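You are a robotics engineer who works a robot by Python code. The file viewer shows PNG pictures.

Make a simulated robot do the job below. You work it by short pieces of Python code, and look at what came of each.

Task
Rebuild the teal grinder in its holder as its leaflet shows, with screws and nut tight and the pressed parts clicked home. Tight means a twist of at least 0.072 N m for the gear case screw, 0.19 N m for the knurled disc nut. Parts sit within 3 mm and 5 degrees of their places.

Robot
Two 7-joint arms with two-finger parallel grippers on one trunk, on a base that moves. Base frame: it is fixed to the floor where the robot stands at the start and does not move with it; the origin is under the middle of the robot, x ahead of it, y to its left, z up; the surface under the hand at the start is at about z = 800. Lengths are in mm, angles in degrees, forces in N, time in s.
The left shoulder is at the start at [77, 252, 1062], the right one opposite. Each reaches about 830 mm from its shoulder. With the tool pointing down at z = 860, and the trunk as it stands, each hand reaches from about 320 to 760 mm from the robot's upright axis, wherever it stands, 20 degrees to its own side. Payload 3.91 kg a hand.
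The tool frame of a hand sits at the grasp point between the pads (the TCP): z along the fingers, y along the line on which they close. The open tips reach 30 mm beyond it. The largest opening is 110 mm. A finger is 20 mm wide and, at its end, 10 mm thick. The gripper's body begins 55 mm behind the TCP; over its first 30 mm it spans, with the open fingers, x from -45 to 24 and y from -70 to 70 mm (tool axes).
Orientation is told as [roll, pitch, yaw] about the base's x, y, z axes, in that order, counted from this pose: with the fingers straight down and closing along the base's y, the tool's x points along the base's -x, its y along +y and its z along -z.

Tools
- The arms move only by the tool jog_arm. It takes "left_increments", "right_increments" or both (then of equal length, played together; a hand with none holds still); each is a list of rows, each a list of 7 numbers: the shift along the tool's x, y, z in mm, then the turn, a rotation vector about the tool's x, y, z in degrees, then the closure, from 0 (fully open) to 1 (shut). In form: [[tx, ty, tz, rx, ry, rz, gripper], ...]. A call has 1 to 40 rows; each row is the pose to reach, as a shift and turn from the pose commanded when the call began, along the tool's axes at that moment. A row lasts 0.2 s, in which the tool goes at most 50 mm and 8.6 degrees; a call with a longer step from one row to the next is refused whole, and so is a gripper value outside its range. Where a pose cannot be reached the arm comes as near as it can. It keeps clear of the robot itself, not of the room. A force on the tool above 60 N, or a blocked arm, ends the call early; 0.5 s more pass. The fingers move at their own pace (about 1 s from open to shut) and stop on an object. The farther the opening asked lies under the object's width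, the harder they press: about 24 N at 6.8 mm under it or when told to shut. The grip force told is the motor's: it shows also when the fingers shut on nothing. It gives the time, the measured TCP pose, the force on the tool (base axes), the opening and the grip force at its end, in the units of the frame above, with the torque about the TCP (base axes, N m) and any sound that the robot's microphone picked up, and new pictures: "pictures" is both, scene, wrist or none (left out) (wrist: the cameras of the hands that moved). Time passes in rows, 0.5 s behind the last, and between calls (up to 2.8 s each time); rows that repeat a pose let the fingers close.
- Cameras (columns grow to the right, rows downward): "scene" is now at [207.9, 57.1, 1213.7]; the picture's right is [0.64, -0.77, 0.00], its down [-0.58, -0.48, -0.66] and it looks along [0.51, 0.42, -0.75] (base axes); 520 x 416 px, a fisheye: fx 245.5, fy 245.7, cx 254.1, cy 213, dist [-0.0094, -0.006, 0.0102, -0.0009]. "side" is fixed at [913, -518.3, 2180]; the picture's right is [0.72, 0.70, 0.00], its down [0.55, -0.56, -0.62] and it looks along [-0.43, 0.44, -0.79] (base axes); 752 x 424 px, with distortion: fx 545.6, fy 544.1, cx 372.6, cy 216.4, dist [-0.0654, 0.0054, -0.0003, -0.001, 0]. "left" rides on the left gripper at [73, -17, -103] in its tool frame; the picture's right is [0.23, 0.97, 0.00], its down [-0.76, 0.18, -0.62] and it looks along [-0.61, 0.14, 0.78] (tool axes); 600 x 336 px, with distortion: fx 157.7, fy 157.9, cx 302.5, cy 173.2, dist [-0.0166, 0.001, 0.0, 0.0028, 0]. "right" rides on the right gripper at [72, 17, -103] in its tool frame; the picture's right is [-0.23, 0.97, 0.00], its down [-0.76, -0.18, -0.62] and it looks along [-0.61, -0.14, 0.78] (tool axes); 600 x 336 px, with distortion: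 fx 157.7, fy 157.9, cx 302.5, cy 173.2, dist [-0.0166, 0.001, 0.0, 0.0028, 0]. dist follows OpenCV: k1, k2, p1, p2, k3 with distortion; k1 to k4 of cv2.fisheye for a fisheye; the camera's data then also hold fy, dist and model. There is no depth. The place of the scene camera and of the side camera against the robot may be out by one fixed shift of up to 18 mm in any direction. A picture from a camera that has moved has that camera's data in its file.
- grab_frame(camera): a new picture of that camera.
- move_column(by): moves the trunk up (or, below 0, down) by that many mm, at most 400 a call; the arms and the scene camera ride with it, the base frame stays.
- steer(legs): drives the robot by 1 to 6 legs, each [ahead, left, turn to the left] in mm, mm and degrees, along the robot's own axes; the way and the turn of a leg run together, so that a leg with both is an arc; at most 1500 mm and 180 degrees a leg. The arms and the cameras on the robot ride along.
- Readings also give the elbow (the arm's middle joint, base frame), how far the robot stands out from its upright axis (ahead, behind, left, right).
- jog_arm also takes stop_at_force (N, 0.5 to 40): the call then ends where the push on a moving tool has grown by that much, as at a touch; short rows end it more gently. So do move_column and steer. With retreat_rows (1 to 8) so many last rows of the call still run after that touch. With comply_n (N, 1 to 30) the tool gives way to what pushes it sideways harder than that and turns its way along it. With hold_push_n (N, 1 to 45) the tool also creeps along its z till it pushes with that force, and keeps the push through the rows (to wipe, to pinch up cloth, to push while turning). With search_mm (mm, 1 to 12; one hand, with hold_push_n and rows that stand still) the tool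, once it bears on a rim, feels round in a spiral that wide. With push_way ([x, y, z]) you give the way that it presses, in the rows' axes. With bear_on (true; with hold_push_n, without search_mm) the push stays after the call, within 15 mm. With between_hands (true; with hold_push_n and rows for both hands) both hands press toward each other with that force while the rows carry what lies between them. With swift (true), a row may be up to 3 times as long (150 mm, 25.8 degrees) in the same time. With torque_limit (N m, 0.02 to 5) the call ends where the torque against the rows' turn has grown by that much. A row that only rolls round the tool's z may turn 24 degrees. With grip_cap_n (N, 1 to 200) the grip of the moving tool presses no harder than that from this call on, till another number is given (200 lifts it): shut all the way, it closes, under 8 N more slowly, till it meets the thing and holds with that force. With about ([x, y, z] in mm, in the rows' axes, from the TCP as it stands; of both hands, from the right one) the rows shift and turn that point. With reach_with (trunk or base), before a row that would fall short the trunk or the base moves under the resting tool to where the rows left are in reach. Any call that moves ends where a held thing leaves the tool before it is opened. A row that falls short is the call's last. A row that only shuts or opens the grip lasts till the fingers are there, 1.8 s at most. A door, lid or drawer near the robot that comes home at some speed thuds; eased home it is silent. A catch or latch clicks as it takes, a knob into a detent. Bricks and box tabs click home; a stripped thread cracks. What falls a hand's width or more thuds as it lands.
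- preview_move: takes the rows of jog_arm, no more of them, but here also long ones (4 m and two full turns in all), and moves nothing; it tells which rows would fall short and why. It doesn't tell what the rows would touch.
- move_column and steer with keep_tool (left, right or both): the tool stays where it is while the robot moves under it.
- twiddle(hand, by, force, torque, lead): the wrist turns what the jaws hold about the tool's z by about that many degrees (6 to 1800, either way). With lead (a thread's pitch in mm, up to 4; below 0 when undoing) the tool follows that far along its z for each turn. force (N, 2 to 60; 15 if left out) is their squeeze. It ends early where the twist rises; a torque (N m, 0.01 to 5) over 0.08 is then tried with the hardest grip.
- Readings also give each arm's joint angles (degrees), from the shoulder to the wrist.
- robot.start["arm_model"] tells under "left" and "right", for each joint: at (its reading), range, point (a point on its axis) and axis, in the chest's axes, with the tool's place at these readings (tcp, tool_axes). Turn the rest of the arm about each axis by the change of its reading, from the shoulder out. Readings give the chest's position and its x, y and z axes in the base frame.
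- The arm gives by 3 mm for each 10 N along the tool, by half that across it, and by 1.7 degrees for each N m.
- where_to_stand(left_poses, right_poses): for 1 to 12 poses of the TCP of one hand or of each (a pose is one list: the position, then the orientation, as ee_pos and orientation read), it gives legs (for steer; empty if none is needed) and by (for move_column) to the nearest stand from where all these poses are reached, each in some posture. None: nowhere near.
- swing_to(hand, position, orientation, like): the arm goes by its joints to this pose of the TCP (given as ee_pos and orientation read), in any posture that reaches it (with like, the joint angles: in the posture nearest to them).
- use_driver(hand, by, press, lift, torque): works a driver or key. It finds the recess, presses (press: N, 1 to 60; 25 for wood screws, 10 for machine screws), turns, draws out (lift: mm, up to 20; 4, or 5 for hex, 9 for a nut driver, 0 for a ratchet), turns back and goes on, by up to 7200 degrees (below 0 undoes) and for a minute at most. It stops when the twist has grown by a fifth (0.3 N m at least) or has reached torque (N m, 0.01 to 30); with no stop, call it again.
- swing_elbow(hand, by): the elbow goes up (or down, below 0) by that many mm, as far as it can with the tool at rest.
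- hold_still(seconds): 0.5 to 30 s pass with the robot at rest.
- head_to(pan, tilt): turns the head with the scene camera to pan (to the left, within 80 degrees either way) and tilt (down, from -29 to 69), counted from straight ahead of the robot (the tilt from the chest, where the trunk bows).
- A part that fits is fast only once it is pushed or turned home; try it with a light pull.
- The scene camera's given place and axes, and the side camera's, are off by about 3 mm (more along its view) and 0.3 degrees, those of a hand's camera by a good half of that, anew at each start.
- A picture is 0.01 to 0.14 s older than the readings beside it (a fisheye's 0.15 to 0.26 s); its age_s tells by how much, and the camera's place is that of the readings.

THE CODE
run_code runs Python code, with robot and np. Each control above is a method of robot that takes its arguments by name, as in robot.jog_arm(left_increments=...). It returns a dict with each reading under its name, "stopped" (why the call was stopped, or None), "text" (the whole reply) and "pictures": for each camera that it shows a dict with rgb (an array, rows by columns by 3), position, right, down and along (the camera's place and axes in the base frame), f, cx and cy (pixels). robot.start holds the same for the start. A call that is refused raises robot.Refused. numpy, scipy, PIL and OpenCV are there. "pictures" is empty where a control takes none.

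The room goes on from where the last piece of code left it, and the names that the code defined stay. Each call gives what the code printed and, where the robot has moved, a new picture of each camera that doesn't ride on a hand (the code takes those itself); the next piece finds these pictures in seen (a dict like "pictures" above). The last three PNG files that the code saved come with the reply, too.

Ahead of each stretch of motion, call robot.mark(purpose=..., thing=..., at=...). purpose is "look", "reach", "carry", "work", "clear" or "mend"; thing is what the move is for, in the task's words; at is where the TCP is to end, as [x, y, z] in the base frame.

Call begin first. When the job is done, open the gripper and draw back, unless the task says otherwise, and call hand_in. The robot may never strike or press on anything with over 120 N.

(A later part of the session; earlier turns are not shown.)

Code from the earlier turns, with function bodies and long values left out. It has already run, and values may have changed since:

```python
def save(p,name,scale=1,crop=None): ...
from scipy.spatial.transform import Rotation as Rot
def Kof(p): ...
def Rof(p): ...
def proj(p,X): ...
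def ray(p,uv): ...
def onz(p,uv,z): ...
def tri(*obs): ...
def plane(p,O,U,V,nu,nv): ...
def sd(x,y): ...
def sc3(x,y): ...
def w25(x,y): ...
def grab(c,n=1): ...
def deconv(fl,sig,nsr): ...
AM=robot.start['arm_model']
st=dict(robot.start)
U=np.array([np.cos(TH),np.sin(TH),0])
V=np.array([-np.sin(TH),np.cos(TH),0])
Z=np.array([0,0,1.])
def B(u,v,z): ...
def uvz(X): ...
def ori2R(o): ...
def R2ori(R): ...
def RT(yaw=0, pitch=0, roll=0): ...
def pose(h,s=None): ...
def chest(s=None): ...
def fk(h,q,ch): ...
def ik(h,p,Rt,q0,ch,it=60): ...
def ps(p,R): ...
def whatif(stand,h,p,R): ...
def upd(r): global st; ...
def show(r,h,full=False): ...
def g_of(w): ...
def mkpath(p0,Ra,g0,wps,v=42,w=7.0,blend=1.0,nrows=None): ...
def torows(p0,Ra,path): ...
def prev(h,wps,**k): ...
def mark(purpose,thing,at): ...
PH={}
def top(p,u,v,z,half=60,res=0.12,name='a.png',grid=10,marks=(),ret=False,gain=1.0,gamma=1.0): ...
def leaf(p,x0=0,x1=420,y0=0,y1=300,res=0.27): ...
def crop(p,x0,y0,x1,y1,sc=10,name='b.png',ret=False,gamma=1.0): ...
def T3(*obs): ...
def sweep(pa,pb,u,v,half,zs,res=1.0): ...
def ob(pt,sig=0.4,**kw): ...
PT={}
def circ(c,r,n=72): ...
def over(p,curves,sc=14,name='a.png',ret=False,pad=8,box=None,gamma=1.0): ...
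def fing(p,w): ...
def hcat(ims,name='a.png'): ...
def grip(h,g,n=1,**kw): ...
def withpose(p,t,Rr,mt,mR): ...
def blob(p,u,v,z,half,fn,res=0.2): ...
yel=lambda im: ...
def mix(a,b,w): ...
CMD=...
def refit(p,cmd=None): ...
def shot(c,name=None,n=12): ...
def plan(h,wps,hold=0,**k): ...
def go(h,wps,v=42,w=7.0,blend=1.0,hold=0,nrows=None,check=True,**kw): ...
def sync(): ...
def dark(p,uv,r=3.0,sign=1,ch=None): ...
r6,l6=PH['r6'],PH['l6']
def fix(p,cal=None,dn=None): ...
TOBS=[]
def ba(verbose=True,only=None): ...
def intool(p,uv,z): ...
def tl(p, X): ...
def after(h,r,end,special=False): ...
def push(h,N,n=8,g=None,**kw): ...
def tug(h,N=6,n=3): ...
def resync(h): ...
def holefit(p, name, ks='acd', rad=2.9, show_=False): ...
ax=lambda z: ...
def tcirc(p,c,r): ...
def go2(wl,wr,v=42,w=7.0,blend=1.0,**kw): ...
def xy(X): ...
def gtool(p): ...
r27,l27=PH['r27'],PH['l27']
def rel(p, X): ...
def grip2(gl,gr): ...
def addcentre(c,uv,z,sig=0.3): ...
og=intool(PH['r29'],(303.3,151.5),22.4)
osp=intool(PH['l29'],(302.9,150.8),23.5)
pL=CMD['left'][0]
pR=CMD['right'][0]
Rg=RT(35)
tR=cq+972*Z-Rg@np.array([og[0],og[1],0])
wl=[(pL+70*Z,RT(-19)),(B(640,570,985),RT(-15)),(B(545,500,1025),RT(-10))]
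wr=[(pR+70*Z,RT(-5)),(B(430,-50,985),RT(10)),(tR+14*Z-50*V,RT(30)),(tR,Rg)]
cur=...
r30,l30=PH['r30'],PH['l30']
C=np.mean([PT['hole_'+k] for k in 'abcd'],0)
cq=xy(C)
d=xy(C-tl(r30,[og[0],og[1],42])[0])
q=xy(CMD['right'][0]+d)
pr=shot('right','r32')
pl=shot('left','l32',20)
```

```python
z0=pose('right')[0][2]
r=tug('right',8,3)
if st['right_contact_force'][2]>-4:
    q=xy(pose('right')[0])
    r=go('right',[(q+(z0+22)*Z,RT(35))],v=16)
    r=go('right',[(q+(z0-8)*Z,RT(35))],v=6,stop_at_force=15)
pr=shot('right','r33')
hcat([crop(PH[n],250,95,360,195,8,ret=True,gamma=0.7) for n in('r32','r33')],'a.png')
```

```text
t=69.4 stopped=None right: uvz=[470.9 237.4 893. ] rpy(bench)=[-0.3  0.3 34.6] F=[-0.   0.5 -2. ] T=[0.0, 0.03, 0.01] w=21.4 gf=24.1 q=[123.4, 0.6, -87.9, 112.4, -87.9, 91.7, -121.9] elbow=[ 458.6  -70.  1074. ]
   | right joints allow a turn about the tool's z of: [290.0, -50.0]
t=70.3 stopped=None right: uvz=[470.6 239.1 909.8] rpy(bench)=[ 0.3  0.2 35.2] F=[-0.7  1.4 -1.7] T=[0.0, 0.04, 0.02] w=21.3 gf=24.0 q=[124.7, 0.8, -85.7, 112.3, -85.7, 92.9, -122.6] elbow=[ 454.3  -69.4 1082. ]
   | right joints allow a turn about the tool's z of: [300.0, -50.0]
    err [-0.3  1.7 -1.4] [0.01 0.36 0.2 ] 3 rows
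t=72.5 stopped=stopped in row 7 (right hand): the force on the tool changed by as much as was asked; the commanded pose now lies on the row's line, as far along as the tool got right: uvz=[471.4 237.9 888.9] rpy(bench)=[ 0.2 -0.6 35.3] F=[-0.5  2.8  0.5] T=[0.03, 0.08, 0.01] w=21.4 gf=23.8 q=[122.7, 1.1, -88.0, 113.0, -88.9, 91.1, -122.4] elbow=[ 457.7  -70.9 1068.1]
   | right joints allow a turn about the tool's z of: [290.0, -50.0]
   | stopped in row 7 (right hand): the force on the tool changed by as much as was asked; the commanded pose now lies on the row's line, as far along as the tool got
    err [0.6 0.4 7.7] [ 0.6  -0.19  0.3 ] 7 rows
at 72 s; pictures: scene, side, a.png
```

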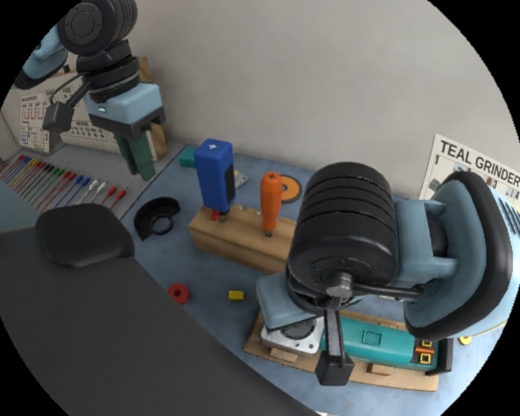

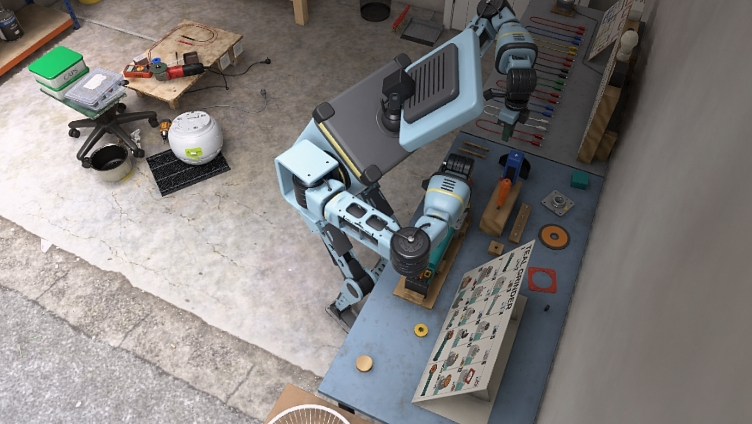

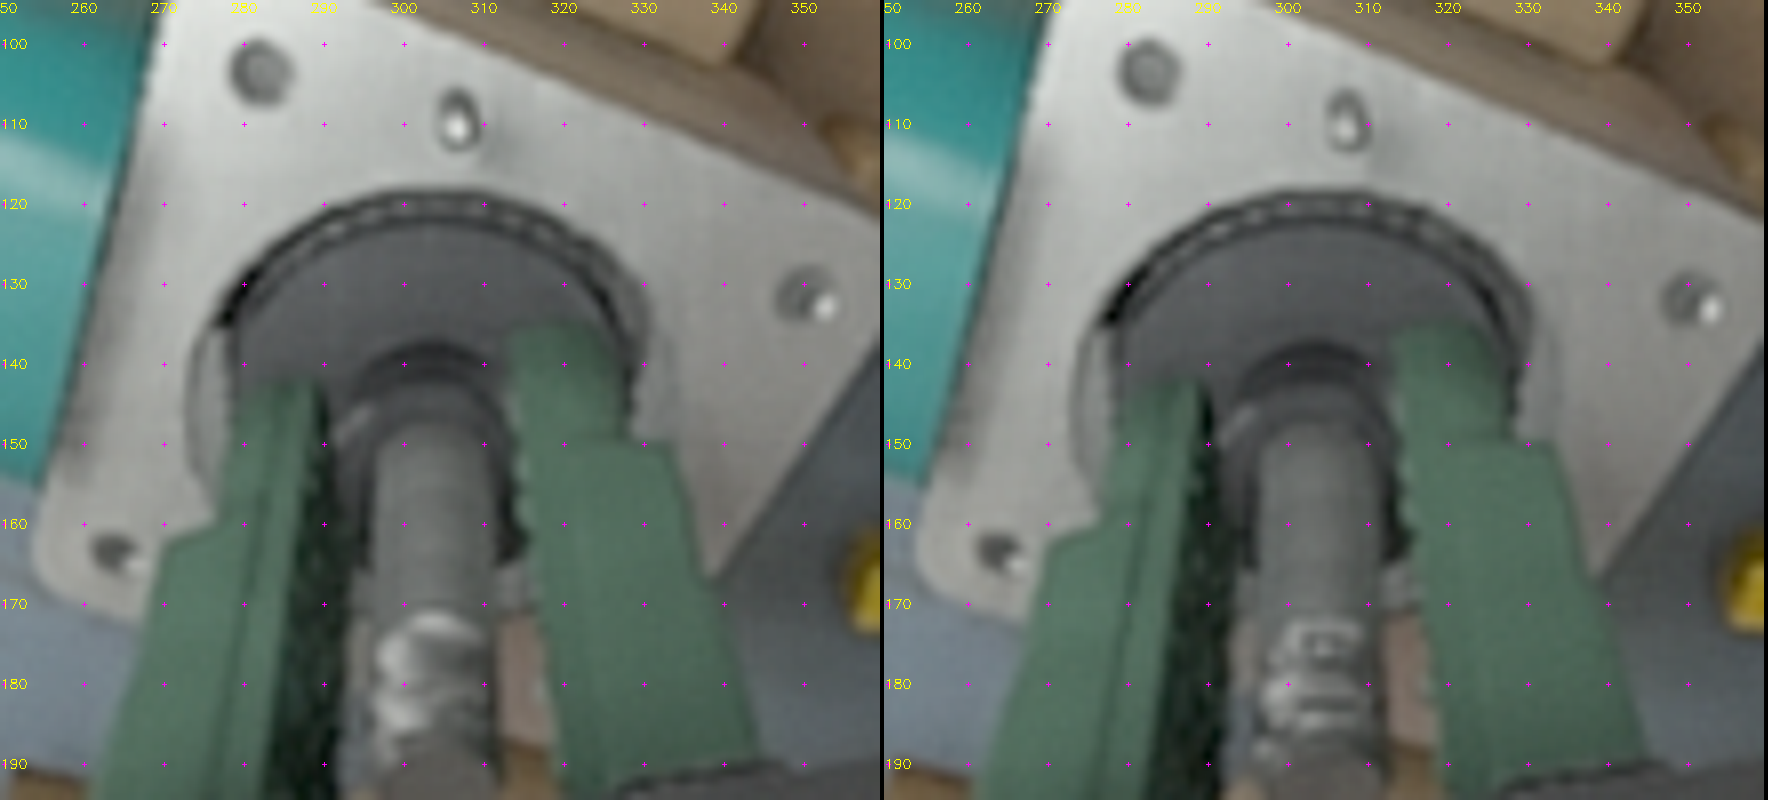

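```python
mark('clear','gear',B(480,30,965))
r=grip('right',g_of(32))
pR=CMD['right'][0]; Rl=RT(-45); tL=cq+960*Z-Rl@np.array([osp[0],osp[1],0])
wr=[(xy(pR)+966*Z,RT(35)),(xy(pR)+972*Z-40*V,RT(30)),(B(480,30,965),RT(10))]
wl=[(B(530,460,1022),RT(-14)),(B(510,390,1015),RT(-25)),(tL+22*Z+25*V,RT(-42)),(tL,Rl)]
mark('carry','spacer',tL)
r=go2(wl,wr,v=40,blend=0.8)
pl=shot('left','l34'); pr=shot('right','r34',20); s=shot('scene','s34')
cur=[circ(cq+918.5*Z,5.5),tcirc(pl,[osp[0],osp[1],31.4],6.3),tcirc(pl,[osp[0],osp[1],23.5],10)]+[circ(PT['hole_'+k],2.9) for k in 'abcd']
hcat([over(pl,cur,9,ret=True,box=(250,75,360,185),gamma=0.7),over(pr,cur,None,ret=True,gamma=0.7)],'a.png')
save(np.rot90(pr['rgb'],2),'b.png',2.6)
```

```text
t=73.0 stopped=None right: uvz=[470.9 237.  888.3] rpy(bench)=[ 0.3 -0.6 35.3] F=[-0.5  0.5  0.8] T=[-0.02, 0.0, 0.02] w=32.2 gf=0.1 q=[122.7, 1.3, -88.0, 113.1, -88.9, 91.2, -122.5] elbow=[ 455.9  -73.2 1070.5]
   | right joints allow a turn about the tool's z of: [290.0, -50.0]
Traceback (most recent call last):
  File "code57", line 8, in <module>
    r=go2(wl,wr,v=40,blend=0.8)
  File "code49", line 6, in go2
    if not t.startswith('every row is in reach'): raise Exception('PREVIEW: '+t)
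                                                  ^^^^^^^^^^^^^^^^^^^^^^^^^^^^^^
Exception: PREVIEW: left hand would fall short: row 6, 7, 8, 9, 10 (row 6: the arm would meet the robot's body; short by 28.0 mm and 4.0 degrees; no clear posture reaches the last pose from here; it does with the base -100.0 mm ahead and 0.0 to the left and the trunk moved by -150.0; with reach_with the robot looks for a place from which the rows are in reach)
at 73 s; pictures: scene, side
```

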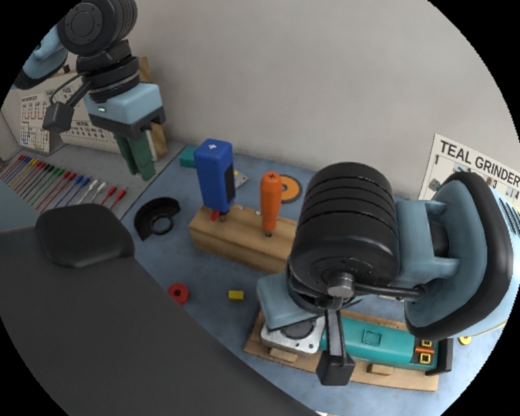

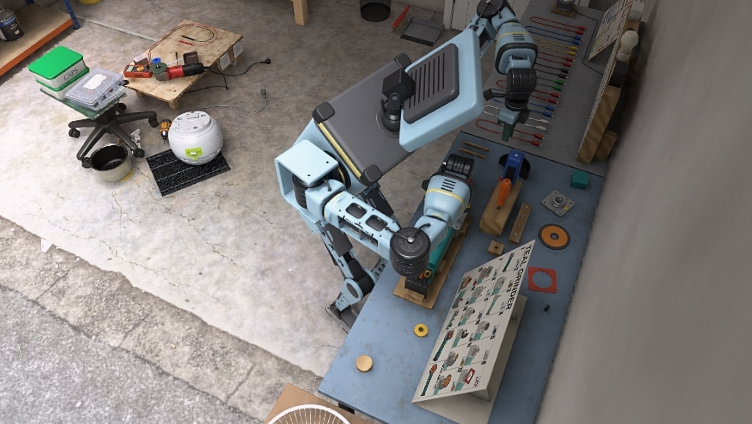

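```python
mark('clear','gear',B(480,30,965))
r=go('right',wr,v=40,blend=0.8)
for yaw in (-45,-70,-90,-20):
  for z in (960,):
    Rl=RT(yaw); tL=cq+z*Z
    wl=[(B(530,460,1022),RT(-10+(yaw+10)*.15)),(B(515,390,1015),RT(-10+(yaw+10)*.45)),(tL+22*Z+25*V+10*U,RT(-10+(yaw+10)*.9)),(tL,Rl),(cq+900*Z,Rl)]
    print(yaw,z,prev('left',wl,blend=0.8))
pr=shot('right','r34',20); save(np.rot90(pr['rgb'],2),'b.png',2.6)
```

```text
t=75.5 stopped=None right: uvz=[479.7  30.5 965. ] rpy(bench)=[-0.2  0.2 10.2] F=[-0.1  0.3 -0.2] T=[0.0, -0.01, 0.05] w=32.0 gf=0.1 q=[125.4, 36.0, -77.5, 123.3, -79.5, 100.8, -120.6] elbow=[ 348.1 -241.8 1093.2]
   | right joints allow a turn about the tool's z of: [300.0, -50.0]
    err [-0.3  0.5 -0. ] [-0.27  0.08  0.2 ] 10 rows
-45 960 left hand would fall short: row 6, 7, 8, 9, 10, 11 (row 6: the arm would meet the robot's body; short by 39.0 mm and 5.0 degrees; another posture of the arm reaches the last pose; with reach_with the robot looks for a place from which the rows are in reach)
-70 960 left hand would fall short: row 10, 11, 12, 13 (row 10: joint 2 at its end (1 is at the shoulder); short by 24.0 mm and 5.0 degrees; another posture of the arm reaches the last pose; with reach_with the robot looks for a place from which the rows are in reach)
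-90 960 left hand would fall short: row 12, 13, 14, 15 (row 12: joint 2 at its end (1 is at the shoulder); short by 23.0 mm and 6.0 degrees; another posture of the arm reaches the last pose; with reach_with the robot looks for a place from which the rows are in reach)
-20 960 left hand would fall short: row 5, 6, 7, 8, 9, 10, 11 (row 5: the arm would meet the robot's body; short by 15.0 mm and 1.0 degrees; another posture of the arm reaches the last pose; with reach_with the robot looks for a place from which the rows are in reach)
at 75 s; pictures: scene, side, b.png
```

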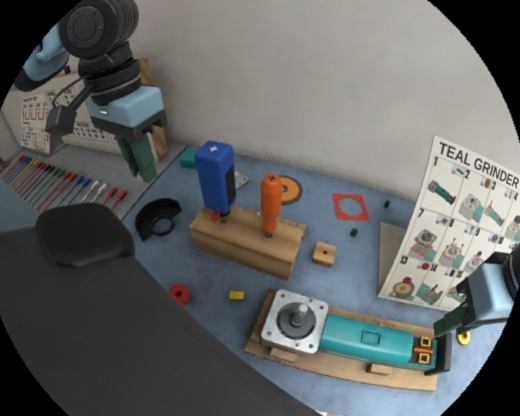

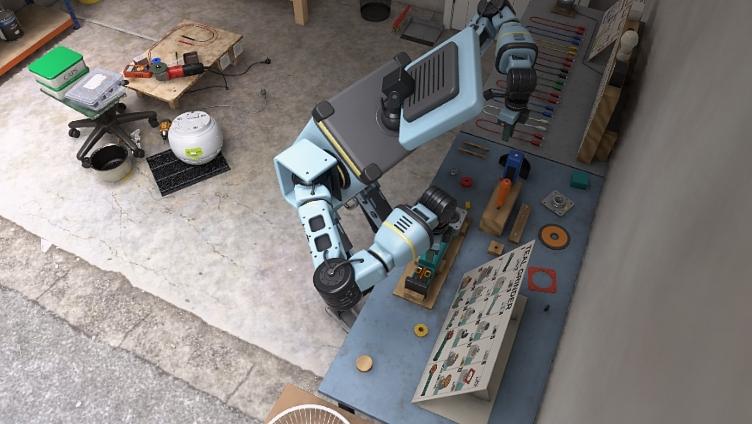

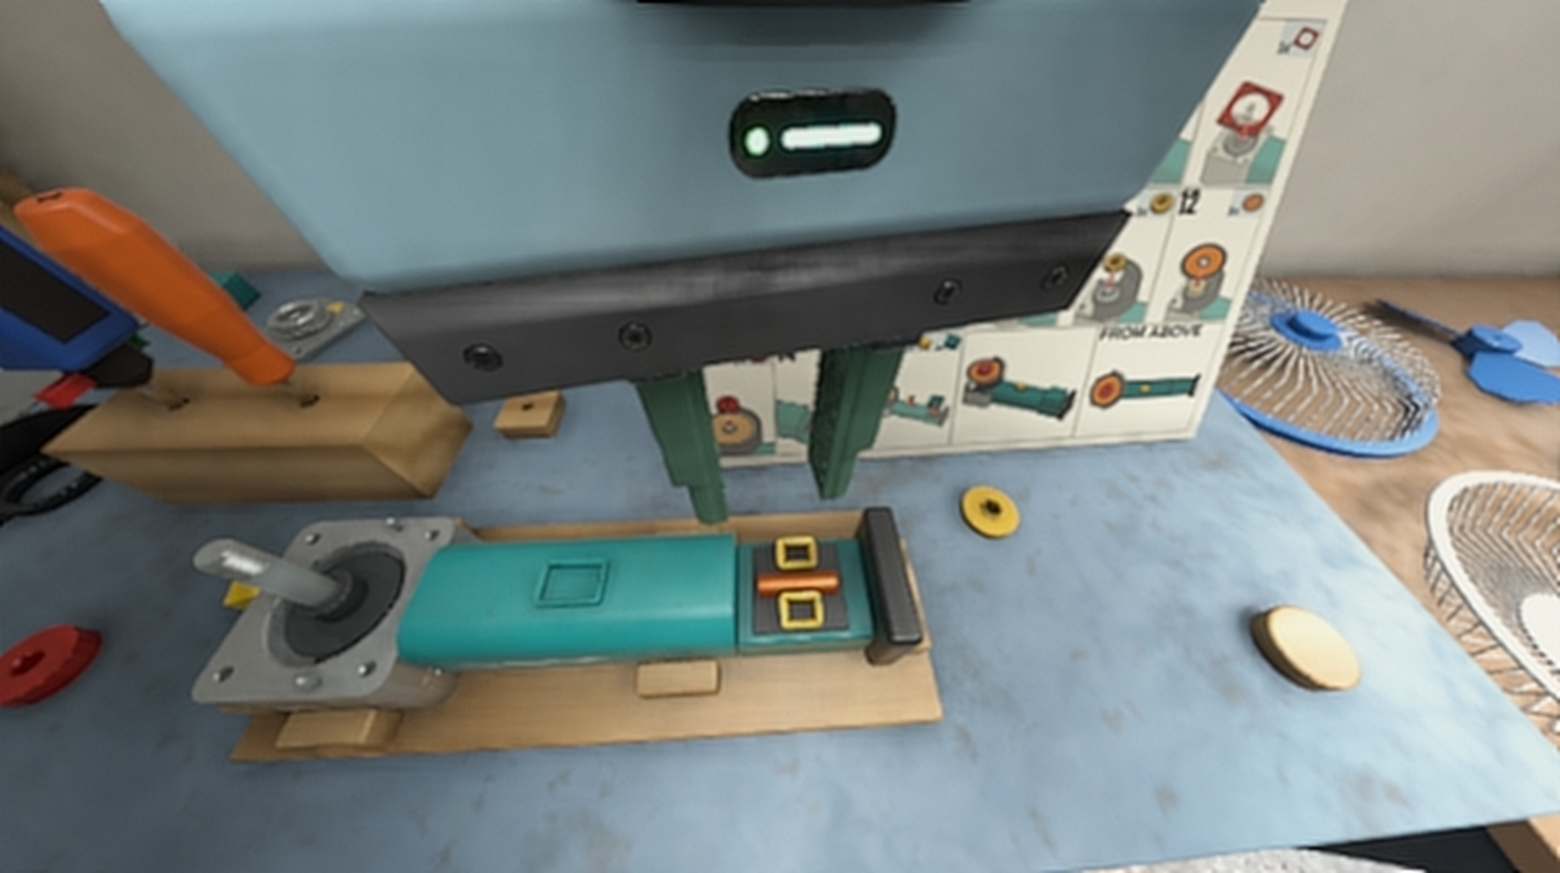

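```python
def segd(Pn,a,b):
    ab=b-a; t=np.clip(((Pn-a)@ab)/(ab@ab),0,1); return np.linalg.norm(Pn-a-t[:,None]*ab,axis=1)
def boxd(Q,lo,hi): return np.linalg.norm(np.maximum(0,np.maximum(np.array(lo)-Q,Q-np.array(hi))),axis=1)
OBST={'blue':True,'spindle':True}
def obst(Pn):
    Q=np.c_[Pn@U,Pn@V,Pn[:,2]]; d={}
    if OBST['blue']: d['blue']=boxd(Q,[572,388,880],[618,426,1026])
    d['orange']=segd(Q,np.array([598,326,880.]),np.array([598,326,982.]))-14
    d['block']=boxd(Q,[562,265,800],[635,470,878])
    ey=np.array([150.5,0,258.7]);Ln=np.linalg.norm(ey);ey/=Ln; nn=np.array([-ey[2],0,ey[0]]); W=Q-np.array([574,0,806])
    d['leaflet']=boxd(np.c_[W@ey,W[:,1],W@nn],[0,-325,-4],[Ln,100,0])
    d['leafback']=boxd(Q,[690,-290,800],[790,60,930])
    d['wall']=878-Q[:,0]; d['panel']=boxd(Q,[775,711,800],[880,1300,1170])
    return d
def spheres(h,q,ch):
    p,Rr,pts,axs=fk(h,q,ch); S_=[]
    for t in np.linspace(0.3,1,5): S_.append((pts[1]+t*(pts[3]-pts[1]),62,'upper'))
    S_.append((pts[3],72,'elbow'))
    for t,rr in zip(np.linspace(0.15,0.85,6),[50,50,58,66,68,55]): S_.append((pts[3]+t*(pts[5]-pts[3]),rr,'fore'))
    S_.append((pts[5],62,'wrist'))
    T_=lambda x:p+Rr@np.array(x,float)
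    S_.append((T_([0,0,-140]),46,'flange'))
    for y in(-55,-28,0,28,55):
        for x in(-28,8):
            for z in(-72,-100): S_.append((T_([x,y,z]),19,'body'))
    S_.append((T_([82,17 if h=='right' else -17,-115]),27,'cam')); S_.append((T_([60,0,-150]),18,'cam'))
    return S_
def clear(h,q,ch=None):
    S_=spheres(h,q,ch or chest()); Pn=np.array([s[0] for s in S_]); rr=np.array([s[1] for s in S_]); out=[]
    for k,d in obst(Pn).items():
        i=(d-rr).argmin(); out.append((int(round((d-rr)[i])),k,S_[i][2]))
    return sorted(out)[:2]
def postures(h,p,Rr,seed,ch=None,zs=None):
    # family of postures by elbow swivel
    ch=ch or chest(); q,e=ik(h,p,Rr,seed,ch,150)
    if e>1: return []
    fam=[q]; rg=np.array(AM[h]['range'])
    for sgn in(1,-1):
        qq=q.copy(); last=None
        for i in range(14):
            pp,R2,pts,axs=fk(h,qq,ch); J=np.vstack([np.cross(axs,pp-pts).T,200*axs.T]); nv=np.linalg.svd(J)[2][-1]
            if last is None: nv*=sgn
            elif nv@last<0: nv*=-1
            last=nv; q2,e=ik(h,p,Rr,np.clip(qq+14*nv,rg[:,0]+1,rg[:,1]-1),ch,20)
            if e>1 or np.abs(q2-qq).max()<2: break
            qq=q2; fam.append(qq) if sgn>0 else fam.insert(0,qq)
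    return fam
def listp(h,p,Rr,seed,ch=None,step=2):
    for q in postures(h,p,Rr,seed,ch)[::step]: print('   ',q.round(0),'elbow',uvz(fk(h,q,ch or chest())[2][3]).round(0),clear(h,q,ch))
for seed in ([125,5,82,110,85,-95,60],[125,5,82,110,-85,95,60],[125,5,-82,110,85,-95,60]):
    print(seed); listp('left',cq+960*Z,RT(-60),seed,step=3)
```

```text
[125, 5, 82, 110, 85, -95, 60]
    [ 111.   20.  -63.  132.   98. -114.   70.] elbow [ 628.  472. 1023.] [(-31, 'blue', 'fore'), (40, 'orange', 'fore')]
    [135.  26. -85. 132. 106. -90.  65.] elbow [ 623.  507. 1143.] [(63, 'blue', 'fore'), (78, 'orange', 'body')]
    [ 159.   24. -108.  132.  116.  -68.   56.] elbow [ 575.  510. 1253.] [(78, 'orange', 'body'), (110, 'blue', 'body')]
[125, 5, 82, 110, -85, 95, 60]
[125, 5, -82, 110, 85, -95, 60]
    [ 169.   20. -117.  132.  123.  -59.   51.] elbow [ 543.  501. 1295.] [(78, 'orange', 'body'), (110, 'blue', 'body')]
    [148.  26. -97. 132. 111. -78.  61.] elbow [ 602.  512. 1203.] [(78, 'orange', 'body'), (91, 'blue', 'fore')]
    [ 124.   24.  -75.  132.  102. -101.   68.] elbow [ 631.  494. 1087.] [(20, 'blue', 'elbow'), (74, 'orange', 'fore')]
at 75 s; pictures: none, as the robot has not moved
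```

```python
CH0=chest(); print(st['trunk travel left (down, up)'])
mark('carry','spacer',CMD['left'][0]+160*Z)
r=upd(robot.move_column(by=160,keep_tool='right')); sync(); show(r,'left',True)
for h in('left','right'): print(h,uvz(fk(h,st[h+'_joint angles'],chest())[2]))
```

```text
[-328.0, 186.0]
t=78.4 stopped=None left: uvz=[ 543.2  499.2 1184. ] rpy(bench)=[  0.5   0.  -10. ] F=[-0.7 -0.1 -0.2] T=[0.01, -0.01, 0.02] w=18.7 gf=23.9 q=[12.1, 124.9, 15.1, 130.1, 124.4, -77.1, 50.4] elbow=[ 373.3  747.6 1428.7]
   | time: 78.4
   | left_ee_pos: [351.1, 648.9, 1184.0]
   | left_orientation: [0.5, 0.0, 9.0]
   | left_contact_force: [-0.6, -0.3, -0.2]
   | left_torque: [0.01, -0.01, 0.02]
   | left_gripper_width: 18.7
   | left_gripper_force: 23.9
   | left_joint angles: [12.1, 124.9, 15.1, 130.1, 124.4, -77.1, 50.4]
   | left_elbow: [109.6, 828.4, 1428.7]
   | right_ee_pos: [443.1, 185.7, 963.2]
   | right_orientation: [-0.1, 0.3, 28.7]
   | right_contact_force: [-0.8, -0.6, -0.3]
   | right_torque: [-0.01, 0.0, -0.03]
   | right_gripper_width: 32.0
   | right_gripper_force: 0.0
   | right_joint angles: [98.3, 34.6, -97.2, 113.4, -98.6, 82.6, -129.0]
   | right_elbow: [363.5, -106.8, 1199.1]
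   | trunk travel left (down, up): [-488.0, 26.0]
   | robot x, y, heading: [44.8, 305.6, -0.1]
   | stands out: [447.0, 280.0, 602.0, 482.0]
   | chest position: [52.2, 309.1, 1237.9]
   | chest axes: [[0.97, 0.0, -0.2432], [0.0, 1.0, 0.0], [0.2432, 0.0, 0.97]]
   | head pan, tilt: [39.5, 49.0]
left [[ 227.6  441.  1233. ]
 [ 250.4  507.2 1233. ]
 [ 278.9  584.  1290.2]
 [ 371.6  749.4 1428.7]
 [ 442.3  675.1 1422.7]
 [ 543.   498.5 1374.6]
 [ 543.   499.  1319.7]]
right [[ 109.1   96.9 1233. ]
 [  86.3   30.7 1233. ]
 [ 145.2  -49.5 1224.7]
 [ 306.  -218.9 1200.1]
 [ 379.3 -149.  1182.5]
 [ 480.6   31.4 1154.6]
 [ 480.5   31.2 1099.7]]
at 78 s; pictures: scene, side
```

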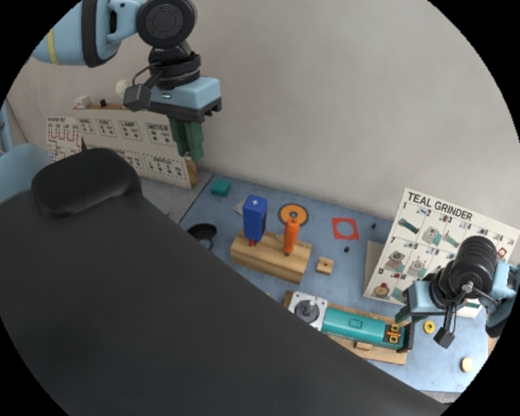

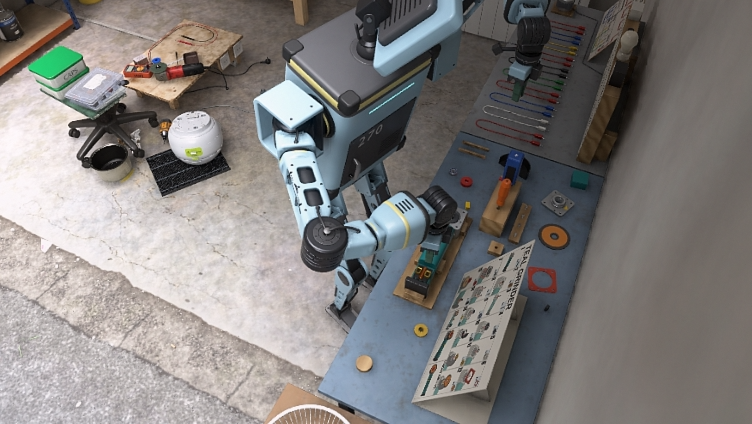

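```python
CH1=chest(); RB1=list(st['robot x, y, heading'])
def chest_at(u,v,hd,lift=1.0):
    c1=CH1[0]-np.array([RB1[0],RB1[1],0]); c0=CH0[0]-np.array([RB1[0],RB1[1],0])
    c=c0+(c1-c0)*lift; tilt=32.25+(14.08-32.25)*lift
    Rz=Rot.from_euler('z',hd+19,degrees=True).as_matrix()
    return B(u,v,0)+Rz@c, Rz@Rot.from_euler('y',tilt,degrees=True).as_matrix()
SEEDL=[95,25,-90,100,100,-80,60]
LP={'case lo':(B(470.5,238.4,890),-60),'case hi':(B(470.5,238.4,970),-60),'gasket':(B(789,178,831),-50),'cover':(B(760,483,843),-20),'disc':(B(782,348,831),-30),'driver':(B(595,407,990),0),'driver hi':(B(595,407,1090),0),'screw':(B(675,290,1010),0),'case drv':(B(440,270,1060),0),'case drv2':(B(440,207,1060),0),'bearing':(B(403,465,832),-20),'nut':(B(459,442,832),-20),'guard':(B(583,600,845),-20),'cap':(B(803,608,840),-10),'brush1':(B(699,161,840),-40)}
def evalstand(u,v,hd,lift=1.0,names=None):
    ch=chest_at(u,v,hd,lift); print('STAND',u,v,hd,lift,'shoulder',uvz(fk('left',SEEDL,ch)[2][1]))
    for k,(p,yaw) in LP.items():
        if names and k not in names: continue
        fam=postures('left',p,RT(yaw),SEEDL,ch)
        if not fam: print('  ',k,'--'); continue
        cl=[(int(fk('left',q,ch)[2][3][2]),clear('left',q,ch)[0][0]) for q in fam]; m=fam[len(fam)//2]
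        print('  ',k,'q4',round(m[3]),'q2',round(m[1]),'(elbow z,clear)',cl[::2])
evalstand(154,170,-19)
evalstand(175,190,-19)
```

```text
STAND 154 170 -19 1.0 shoulder [ 262.5  402.9 1233. ]
   case lo q4 134 q2 45 (elbow z,clear) [(974, 54), (1022, 37), (1076, 31), (1131, 37), (1190, 55), (1254, 66), (1310, 66)]
   case hi q4 140 q2 44 (elbow z,clear) [(1046, 40), (1107, 61), (1169, 83), (1234, 83), (1303, 83), (1372, 83)]
   gasket q4 47 q2 15 (elbow z,clear) [(1198, 10), (1184, 10), (1159, 10), (1129, 10), (1099, 2), (1070, -20), (1047, -17), (1032, -1), (1028, 10), (1034, 10), (1050, 10)]
   cover q4 76 q2 56 (elbow z,clear) [(1241, 54), (1215, 54), (1184, 54), (1153, 54), (1121, 52), (1085, 45), (1044, 37), (1006, 20), (978, -1), (967, -23)]
   disc q4 68 q2 38 (elbow z,clear) [(1229, 25), (1199, 25), (1164, 25), (1127, 12), (1089, -10), (1051, -34), (1016, -52), (991, -58), (979, -45), (982, -44)]
   driver q4 128 q2 79 (elbow z,clear) [(1065, 17), (1123, 17), (1167, 17), (1193, 17), (1213, 17), (1232, 17), (1255, 17), (1288, 17)]
   driver hi q4 128 q2 80 (elbow z,clear) [(1317, 117), (1286, 117), (1263, 117), (1244, 117), (1224, 117), (1199, 117), (1159, 117)]
   screw q4 107 q2 54 (elbow z,clear) [(1368, 67), (1329, 67), (1276, 67), (1226, 67), (1178, 67), (1126, 67), (1085, 51)]
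   case drv --
   case drv2 q4 142 q2 35 (elbow z,clear) [(1520, 176), (1493, 176), (1441, 176), (1372, 176), (1298, 176), (1222, 131), (1146, 54)]
   bearing q4 143 q2 90 (elbow z,clear) [(1153, 104), (1196, 104), (1203, 104), (1204, 104), (1205, 104), (1205, 104), (1205, 104), (1205, 104), (1206, 104)]
   nut q4 137 q2 84 (elbow z,clear) [(1001, 46), (1064, 46), (1123, 46), (1155, 46), (1169, 46), (1178, 46), (1185, 46), (1192, 46), (1202, 46)]
   guard q4 108 q2 95 (elbow z,clear) [(1334, 60), (1324, 60), (1292, 60), (1260, 60), (1245, 60), (1237, 60), (1230, 60), (1223, 60), (1215, 60), (1200, 60)]
   cap q4 46 q2 54 (elbow z,clear) [(1202, 13), (1186, 13), (1166, 13), (1145, 13), (1122, 13), (1097, 13), (1072, 13), (1051, 13), (1038, 13), (1035, 12)]
   brush1 q4 77 q2 24 (elbow z,clear) [(1252, -1), (1230, -1), (1187, -1), (1139, -1), (1091, -6), (1045, -33), (1005, -27), (977, -14), (964, -1), (967, -1), (983, -1)]
STAND 175 190 -19 1.0 shoulder [ 283.5  422.9 1233. ]
   case lo q4 134 q2 40 (elbow z,clear) [(974, 40), (1009, 25), (1064, 15), (1123, 28), (1187, 50), (1255, 66), (1317, 66)]
   case hi q4 141 q2 38 (elbow z,clear) [(1046, 22), (1096, 45), (1164, 81), (1235, 83), (1309, 83), (1380, 83), (1419, 83)]
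   gasket q4 53 q2 15 (elbow z,clear) [(1039, 10), (1021, 10), (1014, 0), (1020, -15), (1037, -42), (1063, -34), (1095, -2), (1130, 10), (1163, 10), (1192, 10), (1208, 10)]
   cover q4 83 q2 58 (elbow z,clear) [(1246, 54), (1219, 54), (1187, 54), (1156, 54), (1123, 54), (1086, 54), (1042, 45), (1000, 32), (968, 10), (954, -14)]
   disc q4 74 q2 38 (elbow z,clear) [(1238, 25), (1205, 25), (1167, 25), (1127, 19), (1086, 2), (1045, -20), (1008, -41), (980, -55), (966, -55), (968, -40)]
   driver q4 132 q2 77 (elbow z,clear) [(1296, 17), (1260, 17), (1233, 17), (1211, 17), (1188, 17), (1157, 17), (1110, 17), (1064, 17)]
   driver hi q4 132 q2 78 (elbow z,clear) [(1330, 117), (1295, 117), (1268, 117), (1246, 117), (1223, 117), (1194, 117), (1154, 117)]
   screw q4 111 q2 52 (elbow z,clear) [(1378, 67), (1335, 67), (1280, 67), (1227, 67), (1176, 67), (1122, 67), (1085, 51)]
   case drv --
   case drv2 q4 142 q2 26 (elbow z,clear) [(1524, 176), (1513, 176), (1478, 176), (1417, 176), (1342, 176), (1262, 168), (1181, 86), (1126, 29)]
   bearing --
   nut q4 140 q2 80 (elbow z,clear) [(984, 46), (1037, 46), (1092, 46), (1129, 46), (1148, 46), (1160, 46), (1170, 46), (1181, 46), (1196, 46)]
   guard q4 114 q2 96 (elbow z,clear) [(1193, 60), (1207, 60), (1220, 60), (1229, 60), (1237, 60), (1246, 60), (1258, 60), (1282, 60), (1318, 60), (1340, 60)]
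   cap q4 59 q2 58 (elbow z,clear) [(1220, 13), (1201, 13), (1178, 13), (1154, 13), (1128, 13), (1098, 13), (1066, 13), (1035, 13), (1013, 13), (1004, 13)]
   brush1 q4 79 q2 22 (elbow z,clear) [(1256, -1), (1233, -1), (1188, -1), (1138, -1), (1088, -8), (1040, -49), (1000, -34), (972, -24), (959, -1), (962, -1), (974, -1)]
at 78 s; pictures: none, as the robot has not moved
```

```python
s30=PH['s30']; d=shot('side','d34')
ims=[top(q,770,160,801.5,95,0.3,ret=True,grid=20,gamma=0.8) for q in (l27,s30,d)]
hcat(ims,'a.png')
hcat([crop(l27,10,158,108,225,10,ret=True),crop(s30,325,185,398,242,12,ret=True)],'b.png')
hcat([crop(d,520,260,565,315,16,ret=True,gamma=0.8),crop(r6,175,175,255,215,12,ret=True,gamma=0.8)],'c.png')
```

```text
at 78 s; pictures: a.png, b.png, c.png
```

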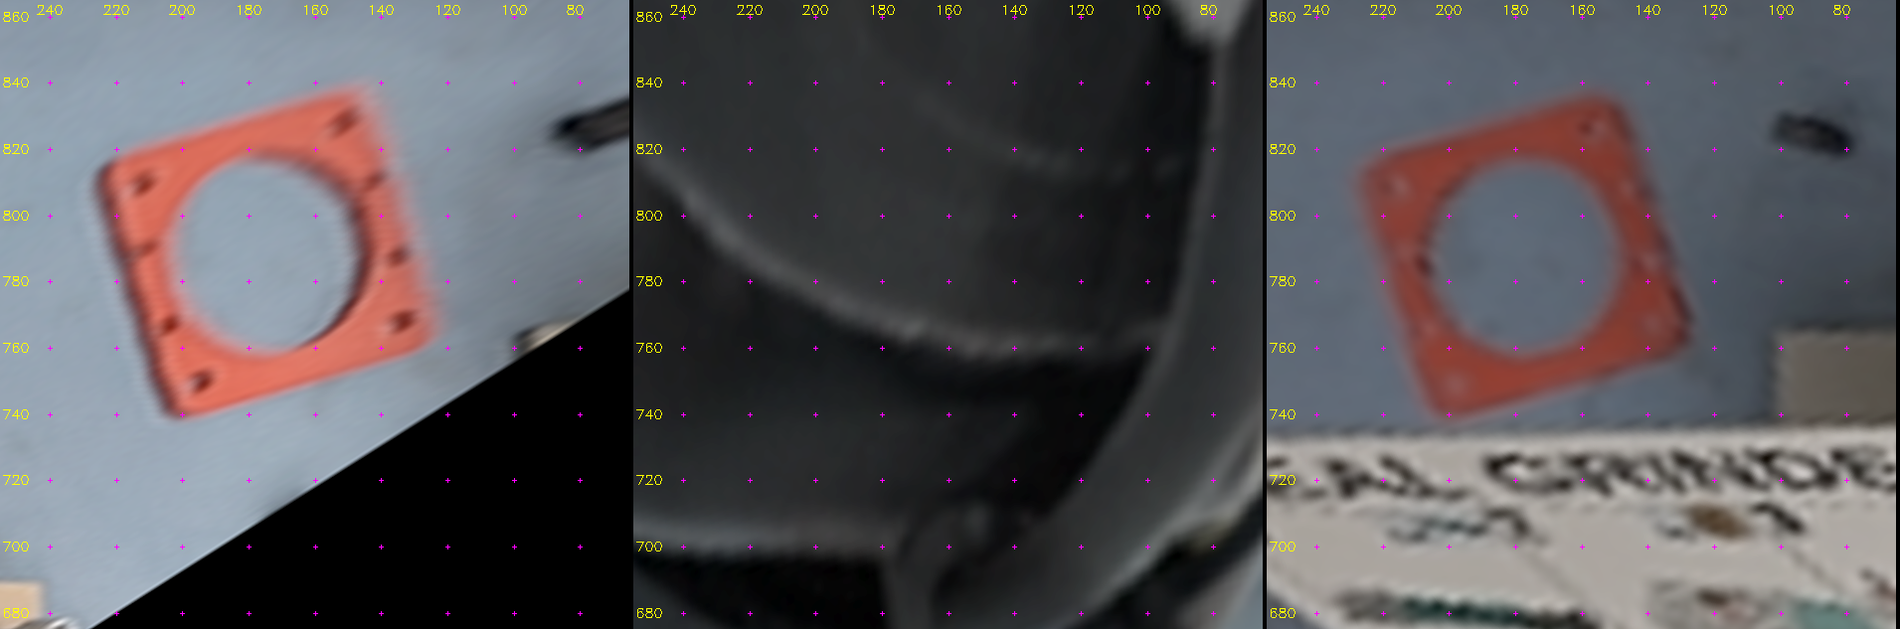

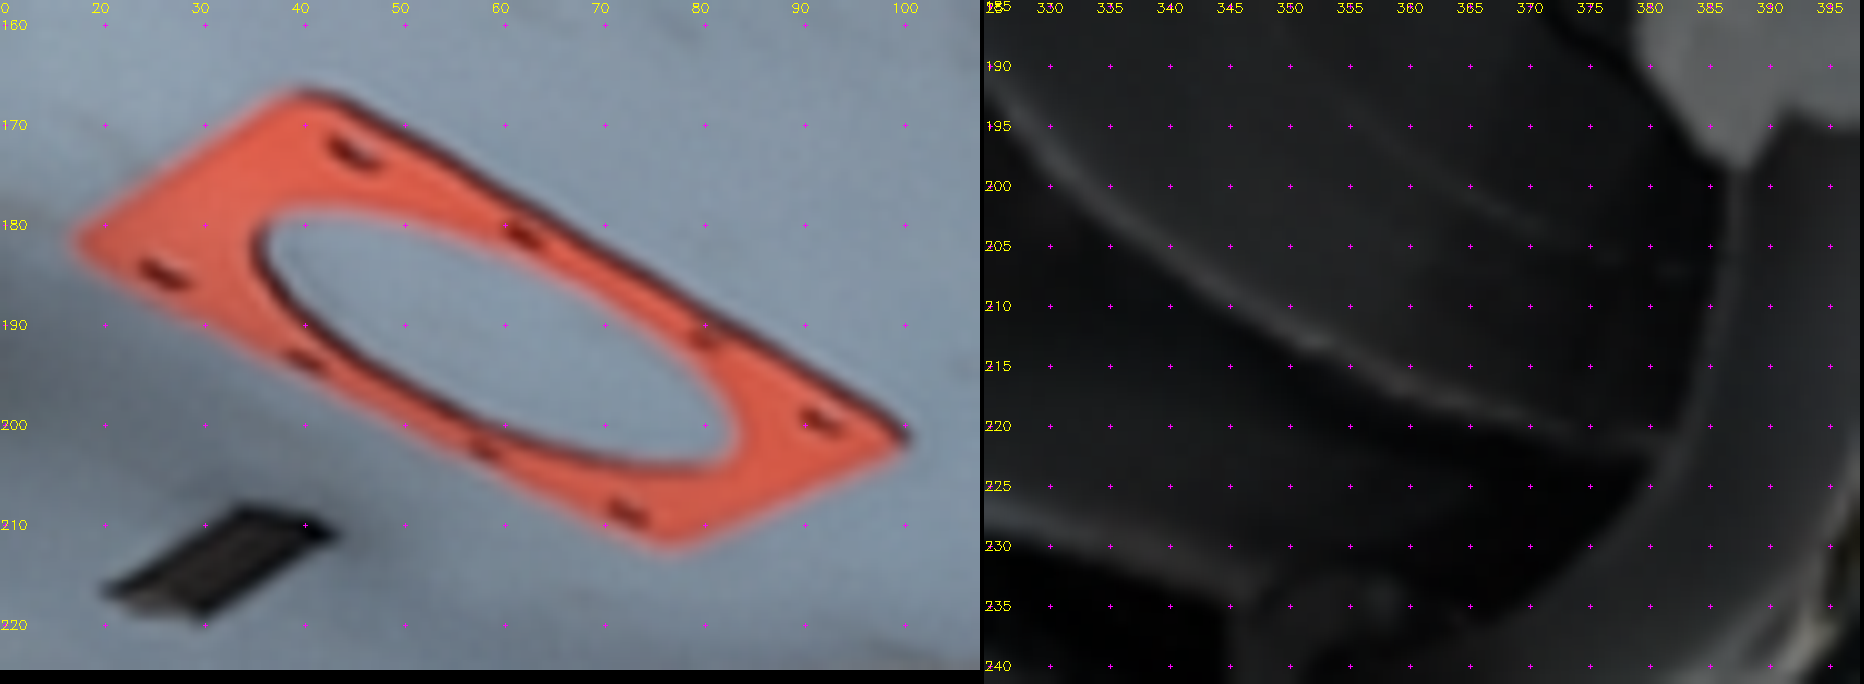

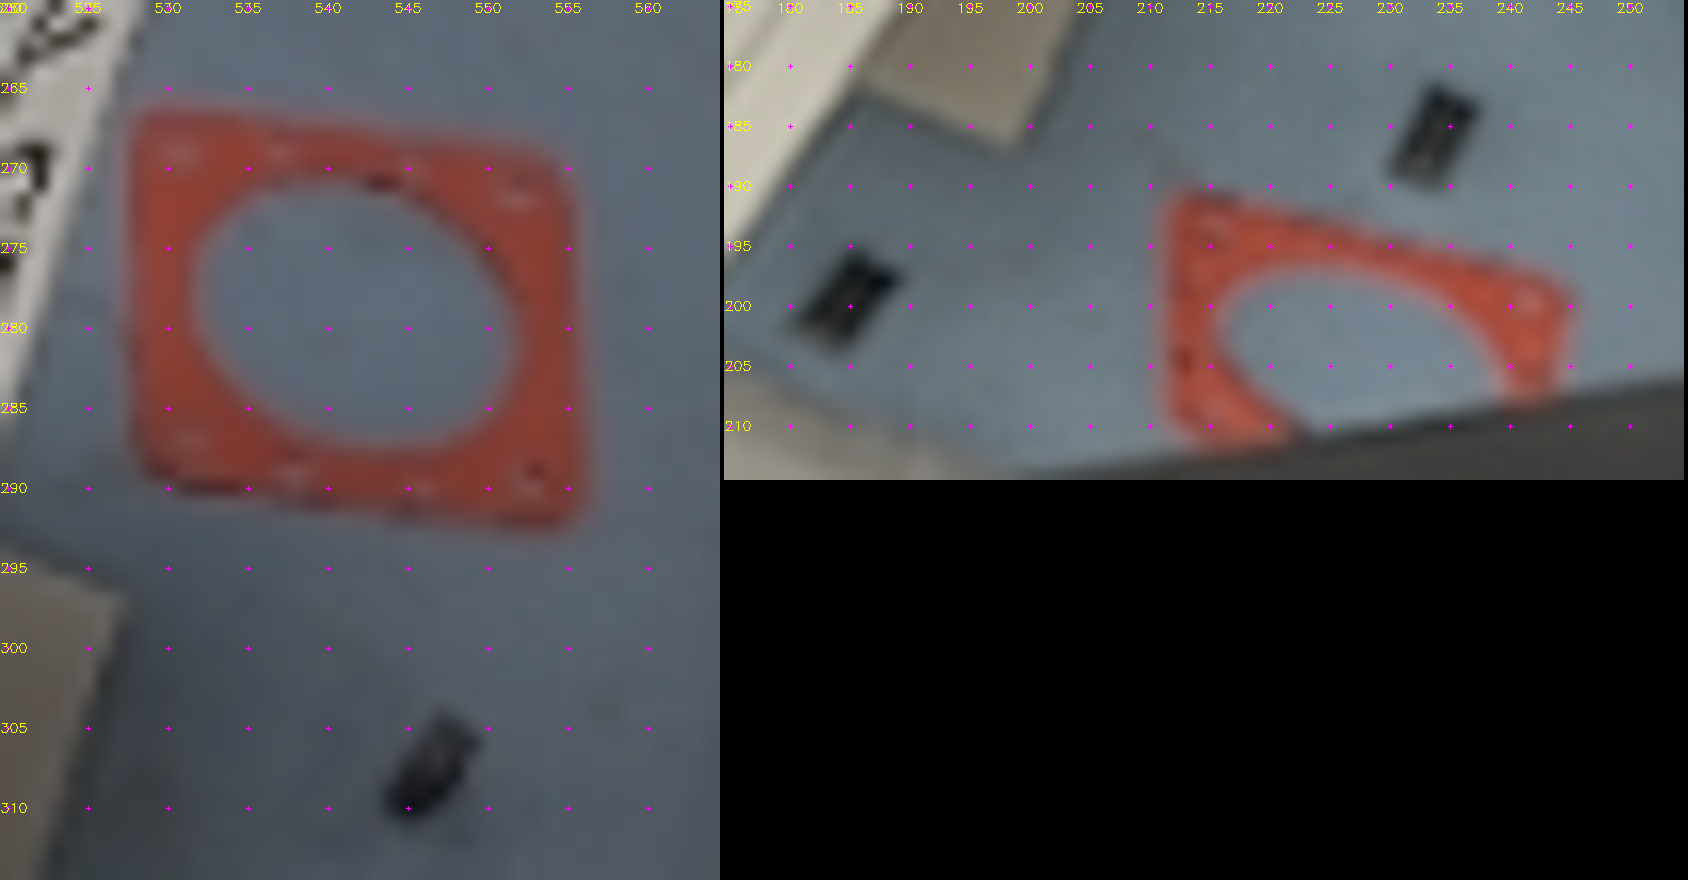

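```python
def steer_to(u,v,hd=None,**kw):
    x,y,h=st['robot x, y, heading']; d=B(u,v,0)-np.array([x,y,0]); a=np.radians(h)
    leg=[float(d[0]*np.cos(a)+d[1]*np.sin(a)),float(-d[0]*np.sin(a)+d[1]*np.cos(a)),0.0 if hd is None else float(hd+19-h)]
    r=upd(robot.steer(legs=[leg],**kw)); sync(); x,y,h=st['robot x, y, heading']; print('leg',np.round(leg,1),'now',uvz([x,y,0]),h-19,r['stopped']); show(r,'left'); show(r,'right'); return r
mark('carry','spacer',CMD['left'][0]+B(12,-109,0))
r=steer_to(154,165,keep_tool='right')
ch=chest(); q0=np.array(st['left_joint angles'])
for nm,(p,yaw) in dict(gasket=(B(788,177,831),17),case=(cq+985*Z,-90),case2=(cq+985*Z,-50),caselo=(cq+892*Z,-90)).items():
    print(nm); listp('left',p,RT(yaw),SEEDL,step=2)
```

```text
leg [ 47.3 -99.4   0. ] now [149.3 169.6   0. ] -19.3 None
t=81.3 stopped=None left: uvz=[ 556.2  390.3 1184.7] rpy(bench)=[  0.5  -0.1 -10. ] F=[ 0.2 -0.1 -0.4] T=[-0.01, 0.02, -0.03] w=18.7 gf=23.8 q=[10.7, 125.1, 15.1, 129.9, 124.1, -76.4, 50.3] elbow=[ 383.6  640.5 1433.2]
t=81.3 stopped=None right: uvz=[481.   31.3 962.4] rpy(bench)=[-0.2  0.2  9.7] F=[0.3 0.1 0.6] T=[-0.02, 0.01, -0.02] w=32.0 gf=0.0 q=[96.1, 18.6, -97.0, 112.1, -99.8, 84.3, -114.3] elbow=[ 374.9 -258.1 1190.7]
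gasket
    [ 101.    9. -146.   48.  134.  -51.   59.] elbow [ 586.  327. 1200.] [(28, 'wall', 'wrist'), (33, 'leaflet', 'cam')]
    [  99.   13. -135.   48.  121.  -54.   62.] elbow [ 588.  342. 1188.] [(28, 'wall', 'wrist'), (33, 'leaflet', 'cam')]
    [  93.   17. -117.   47.  103.  -61.   66.] elbow [ 586.  362. 1162.] [(28, 'wall', 'wrist'), (33, 'leaflet', 'cam')]
    [ 86.  19. -97.  48.  86. -69.  66.] elbow [ 579.  374. 1133.] [(28, 'wall', 'wrist'), (33, 'leaflet', 'cam')]
    [ 78.  19. -78.  47.  70. -77.  65.] elbow [ 567.  377. 1102.] [(5, 'blue', 'elbow'), (28, 'wall', 'wrist')]
    [ 71.  16. -58.  47.  53. -84.  61.] elbow [ 552.  369. 1074.] [(-17, 'blue', 'elbow'), (17, 'orange', 'fore')]
    [ 65.  11. -39.  47.  36. -89.  55.] elbow [ 535.  352. 1050.] [(-15, 'blue', 'elbow'), (1, 'orange', 'fore')]
    [ 61.   5. -20.  47.  18. -93.  48.] elbow [ 518.  327. 1034.] [(1, 'orange', 'fore'), (10, 'blue', 'elbow')]
    [ 60.  -3.  -2.  47.  -0. -94.  40.] elbow [ 504.  296. 1029.] [(15, 'orange', 'fore'), (28, 'wall', 'wrist')]
    [ 61. -10.  16.  47. -18. -93.  32.] elbow [ 492.  264. 1035.] [(28, 'wall', 'wrist'), (33, 'leaflet', 'cam')]
    [ 64. -17.  34.  47. -36. -89.  25.] elbow [ 486.  235. 1050.] [(26, 'leaflet', 'fore'), (28, 'wall', 'wrist')]
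case
    [  59.   41.  -58.  141.   68. -114.   15.] elbow [ 518.  521. 1060.] [(42, 'blue', 'elbow'), (98, 'orange', 'body')]
    [  73.   46.  -72.  141.   73. -103.   19.] elbow [ 543.  532. 1114.] [(69, 'blue', 'fore'), (98, 'orange', 'body')]
    [ 90.  48. -90. 141.  76. -91.  23.] elbow [ 562.  533. 1177.] [(98, 'blue', 'fore'), (98, 'orange', 'body')]
    [ 107.   46. -108.  141.   79.  -79.   25.] elbow [ 572.  522. 1241.] [(98, 'orange', 'body'), (123, 'blue', 'fore')]
    [ 123.   40. -125.  141.   82.  -65.   28.] elbow [ 573.  497. 1309.] [(98, 'orange', 'body'), (128, 'blue', 'cam')]
    [ 136.   30. -139.  141.   85.  -49.   30.] elbow [ 559.  452. 1379.] [(98, 'orange', 'body'), (128, 'blue', 'cam')]
case2
    [  59.   41.  -58.  141.   68. -114.   55.] elbow [ 518.  521. 1060.] [(42, 'blue', 'elbow'), (92, 'orange', 'body')]
    [  74.   46.  -73.  141.   73. -102.   59.] elbow [ 544.  533. 1118.] [(71, 'blue', 'fore'), (92, 'orange', 'body')]
    [ 91.  48. -91. 141.  76. -90.  63.] elbow [ 563.  533. 1181.] [(92, 'orange', 'body'), (99, 'blue', 'fore')]
    [ 108.   45. -109.  141.   79.  -78.   65.] elbow [ 573.  521. 1245.] [(92, 'orange', 'body'), (111, 'blue', 'body')]
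    [ 123.   39. -126.  141.   82.  -64.   68.] elbow [ 572.  495. 1314.] [(92, 'orange', 'body'), (111, 'blue', 'body')]
    [ 137.   29. -140.  141.   85.  -48.   70.] elbow [ 558.  449. 1383.] [(92, 'orange', 'body'), (111, 'blue', 'body')]
caselo
    [  34.   36.  -48.  134.   43. -114.   -4.] elbow [430. 526. 977.] [(56, 'blue', 'fore'), (74, 'orange', 'fore')]
    [  48.   43.  -64.  134.   51. -104.    6.] elbow [ 480.  542. 1027.] [(39, 'blue', 'fore'), (69, 'orange', 'fore')]
    [ 64.  46. -82. 134.  56. -93.  14.] elbow [ 520.  543. 1080.] [(33, 'blue', 'fore'), (69, 'orange', 'fore')]
    [  81.   46. -100.  134.   60.  -83.   20.] elbow [ 551.  532. 1135.] [(40, 'blue', 'fore'), (73, 'orange', 'fore')]
    [  97.   42. -118.  134.   63.  -71.   27.] elbow [ 575.  507. 1193.] [(57, 'blue', 'fore'), (75, 'orange', 'body')]
    [ 111.   34. -134.  134.   65.  -58.   34.] elbow [ 589.  464. 1256.] [(75, 'orange', 'body'), (76, 'block', 'body')]
    [ 122.   23. -146.  134.   65.  -44.   42.] elbow [ 588.  410. 1310.] [(75, 'orange', 'body'), (76, 'block', 'body')]
at 81 s; pictures: scene, side
```

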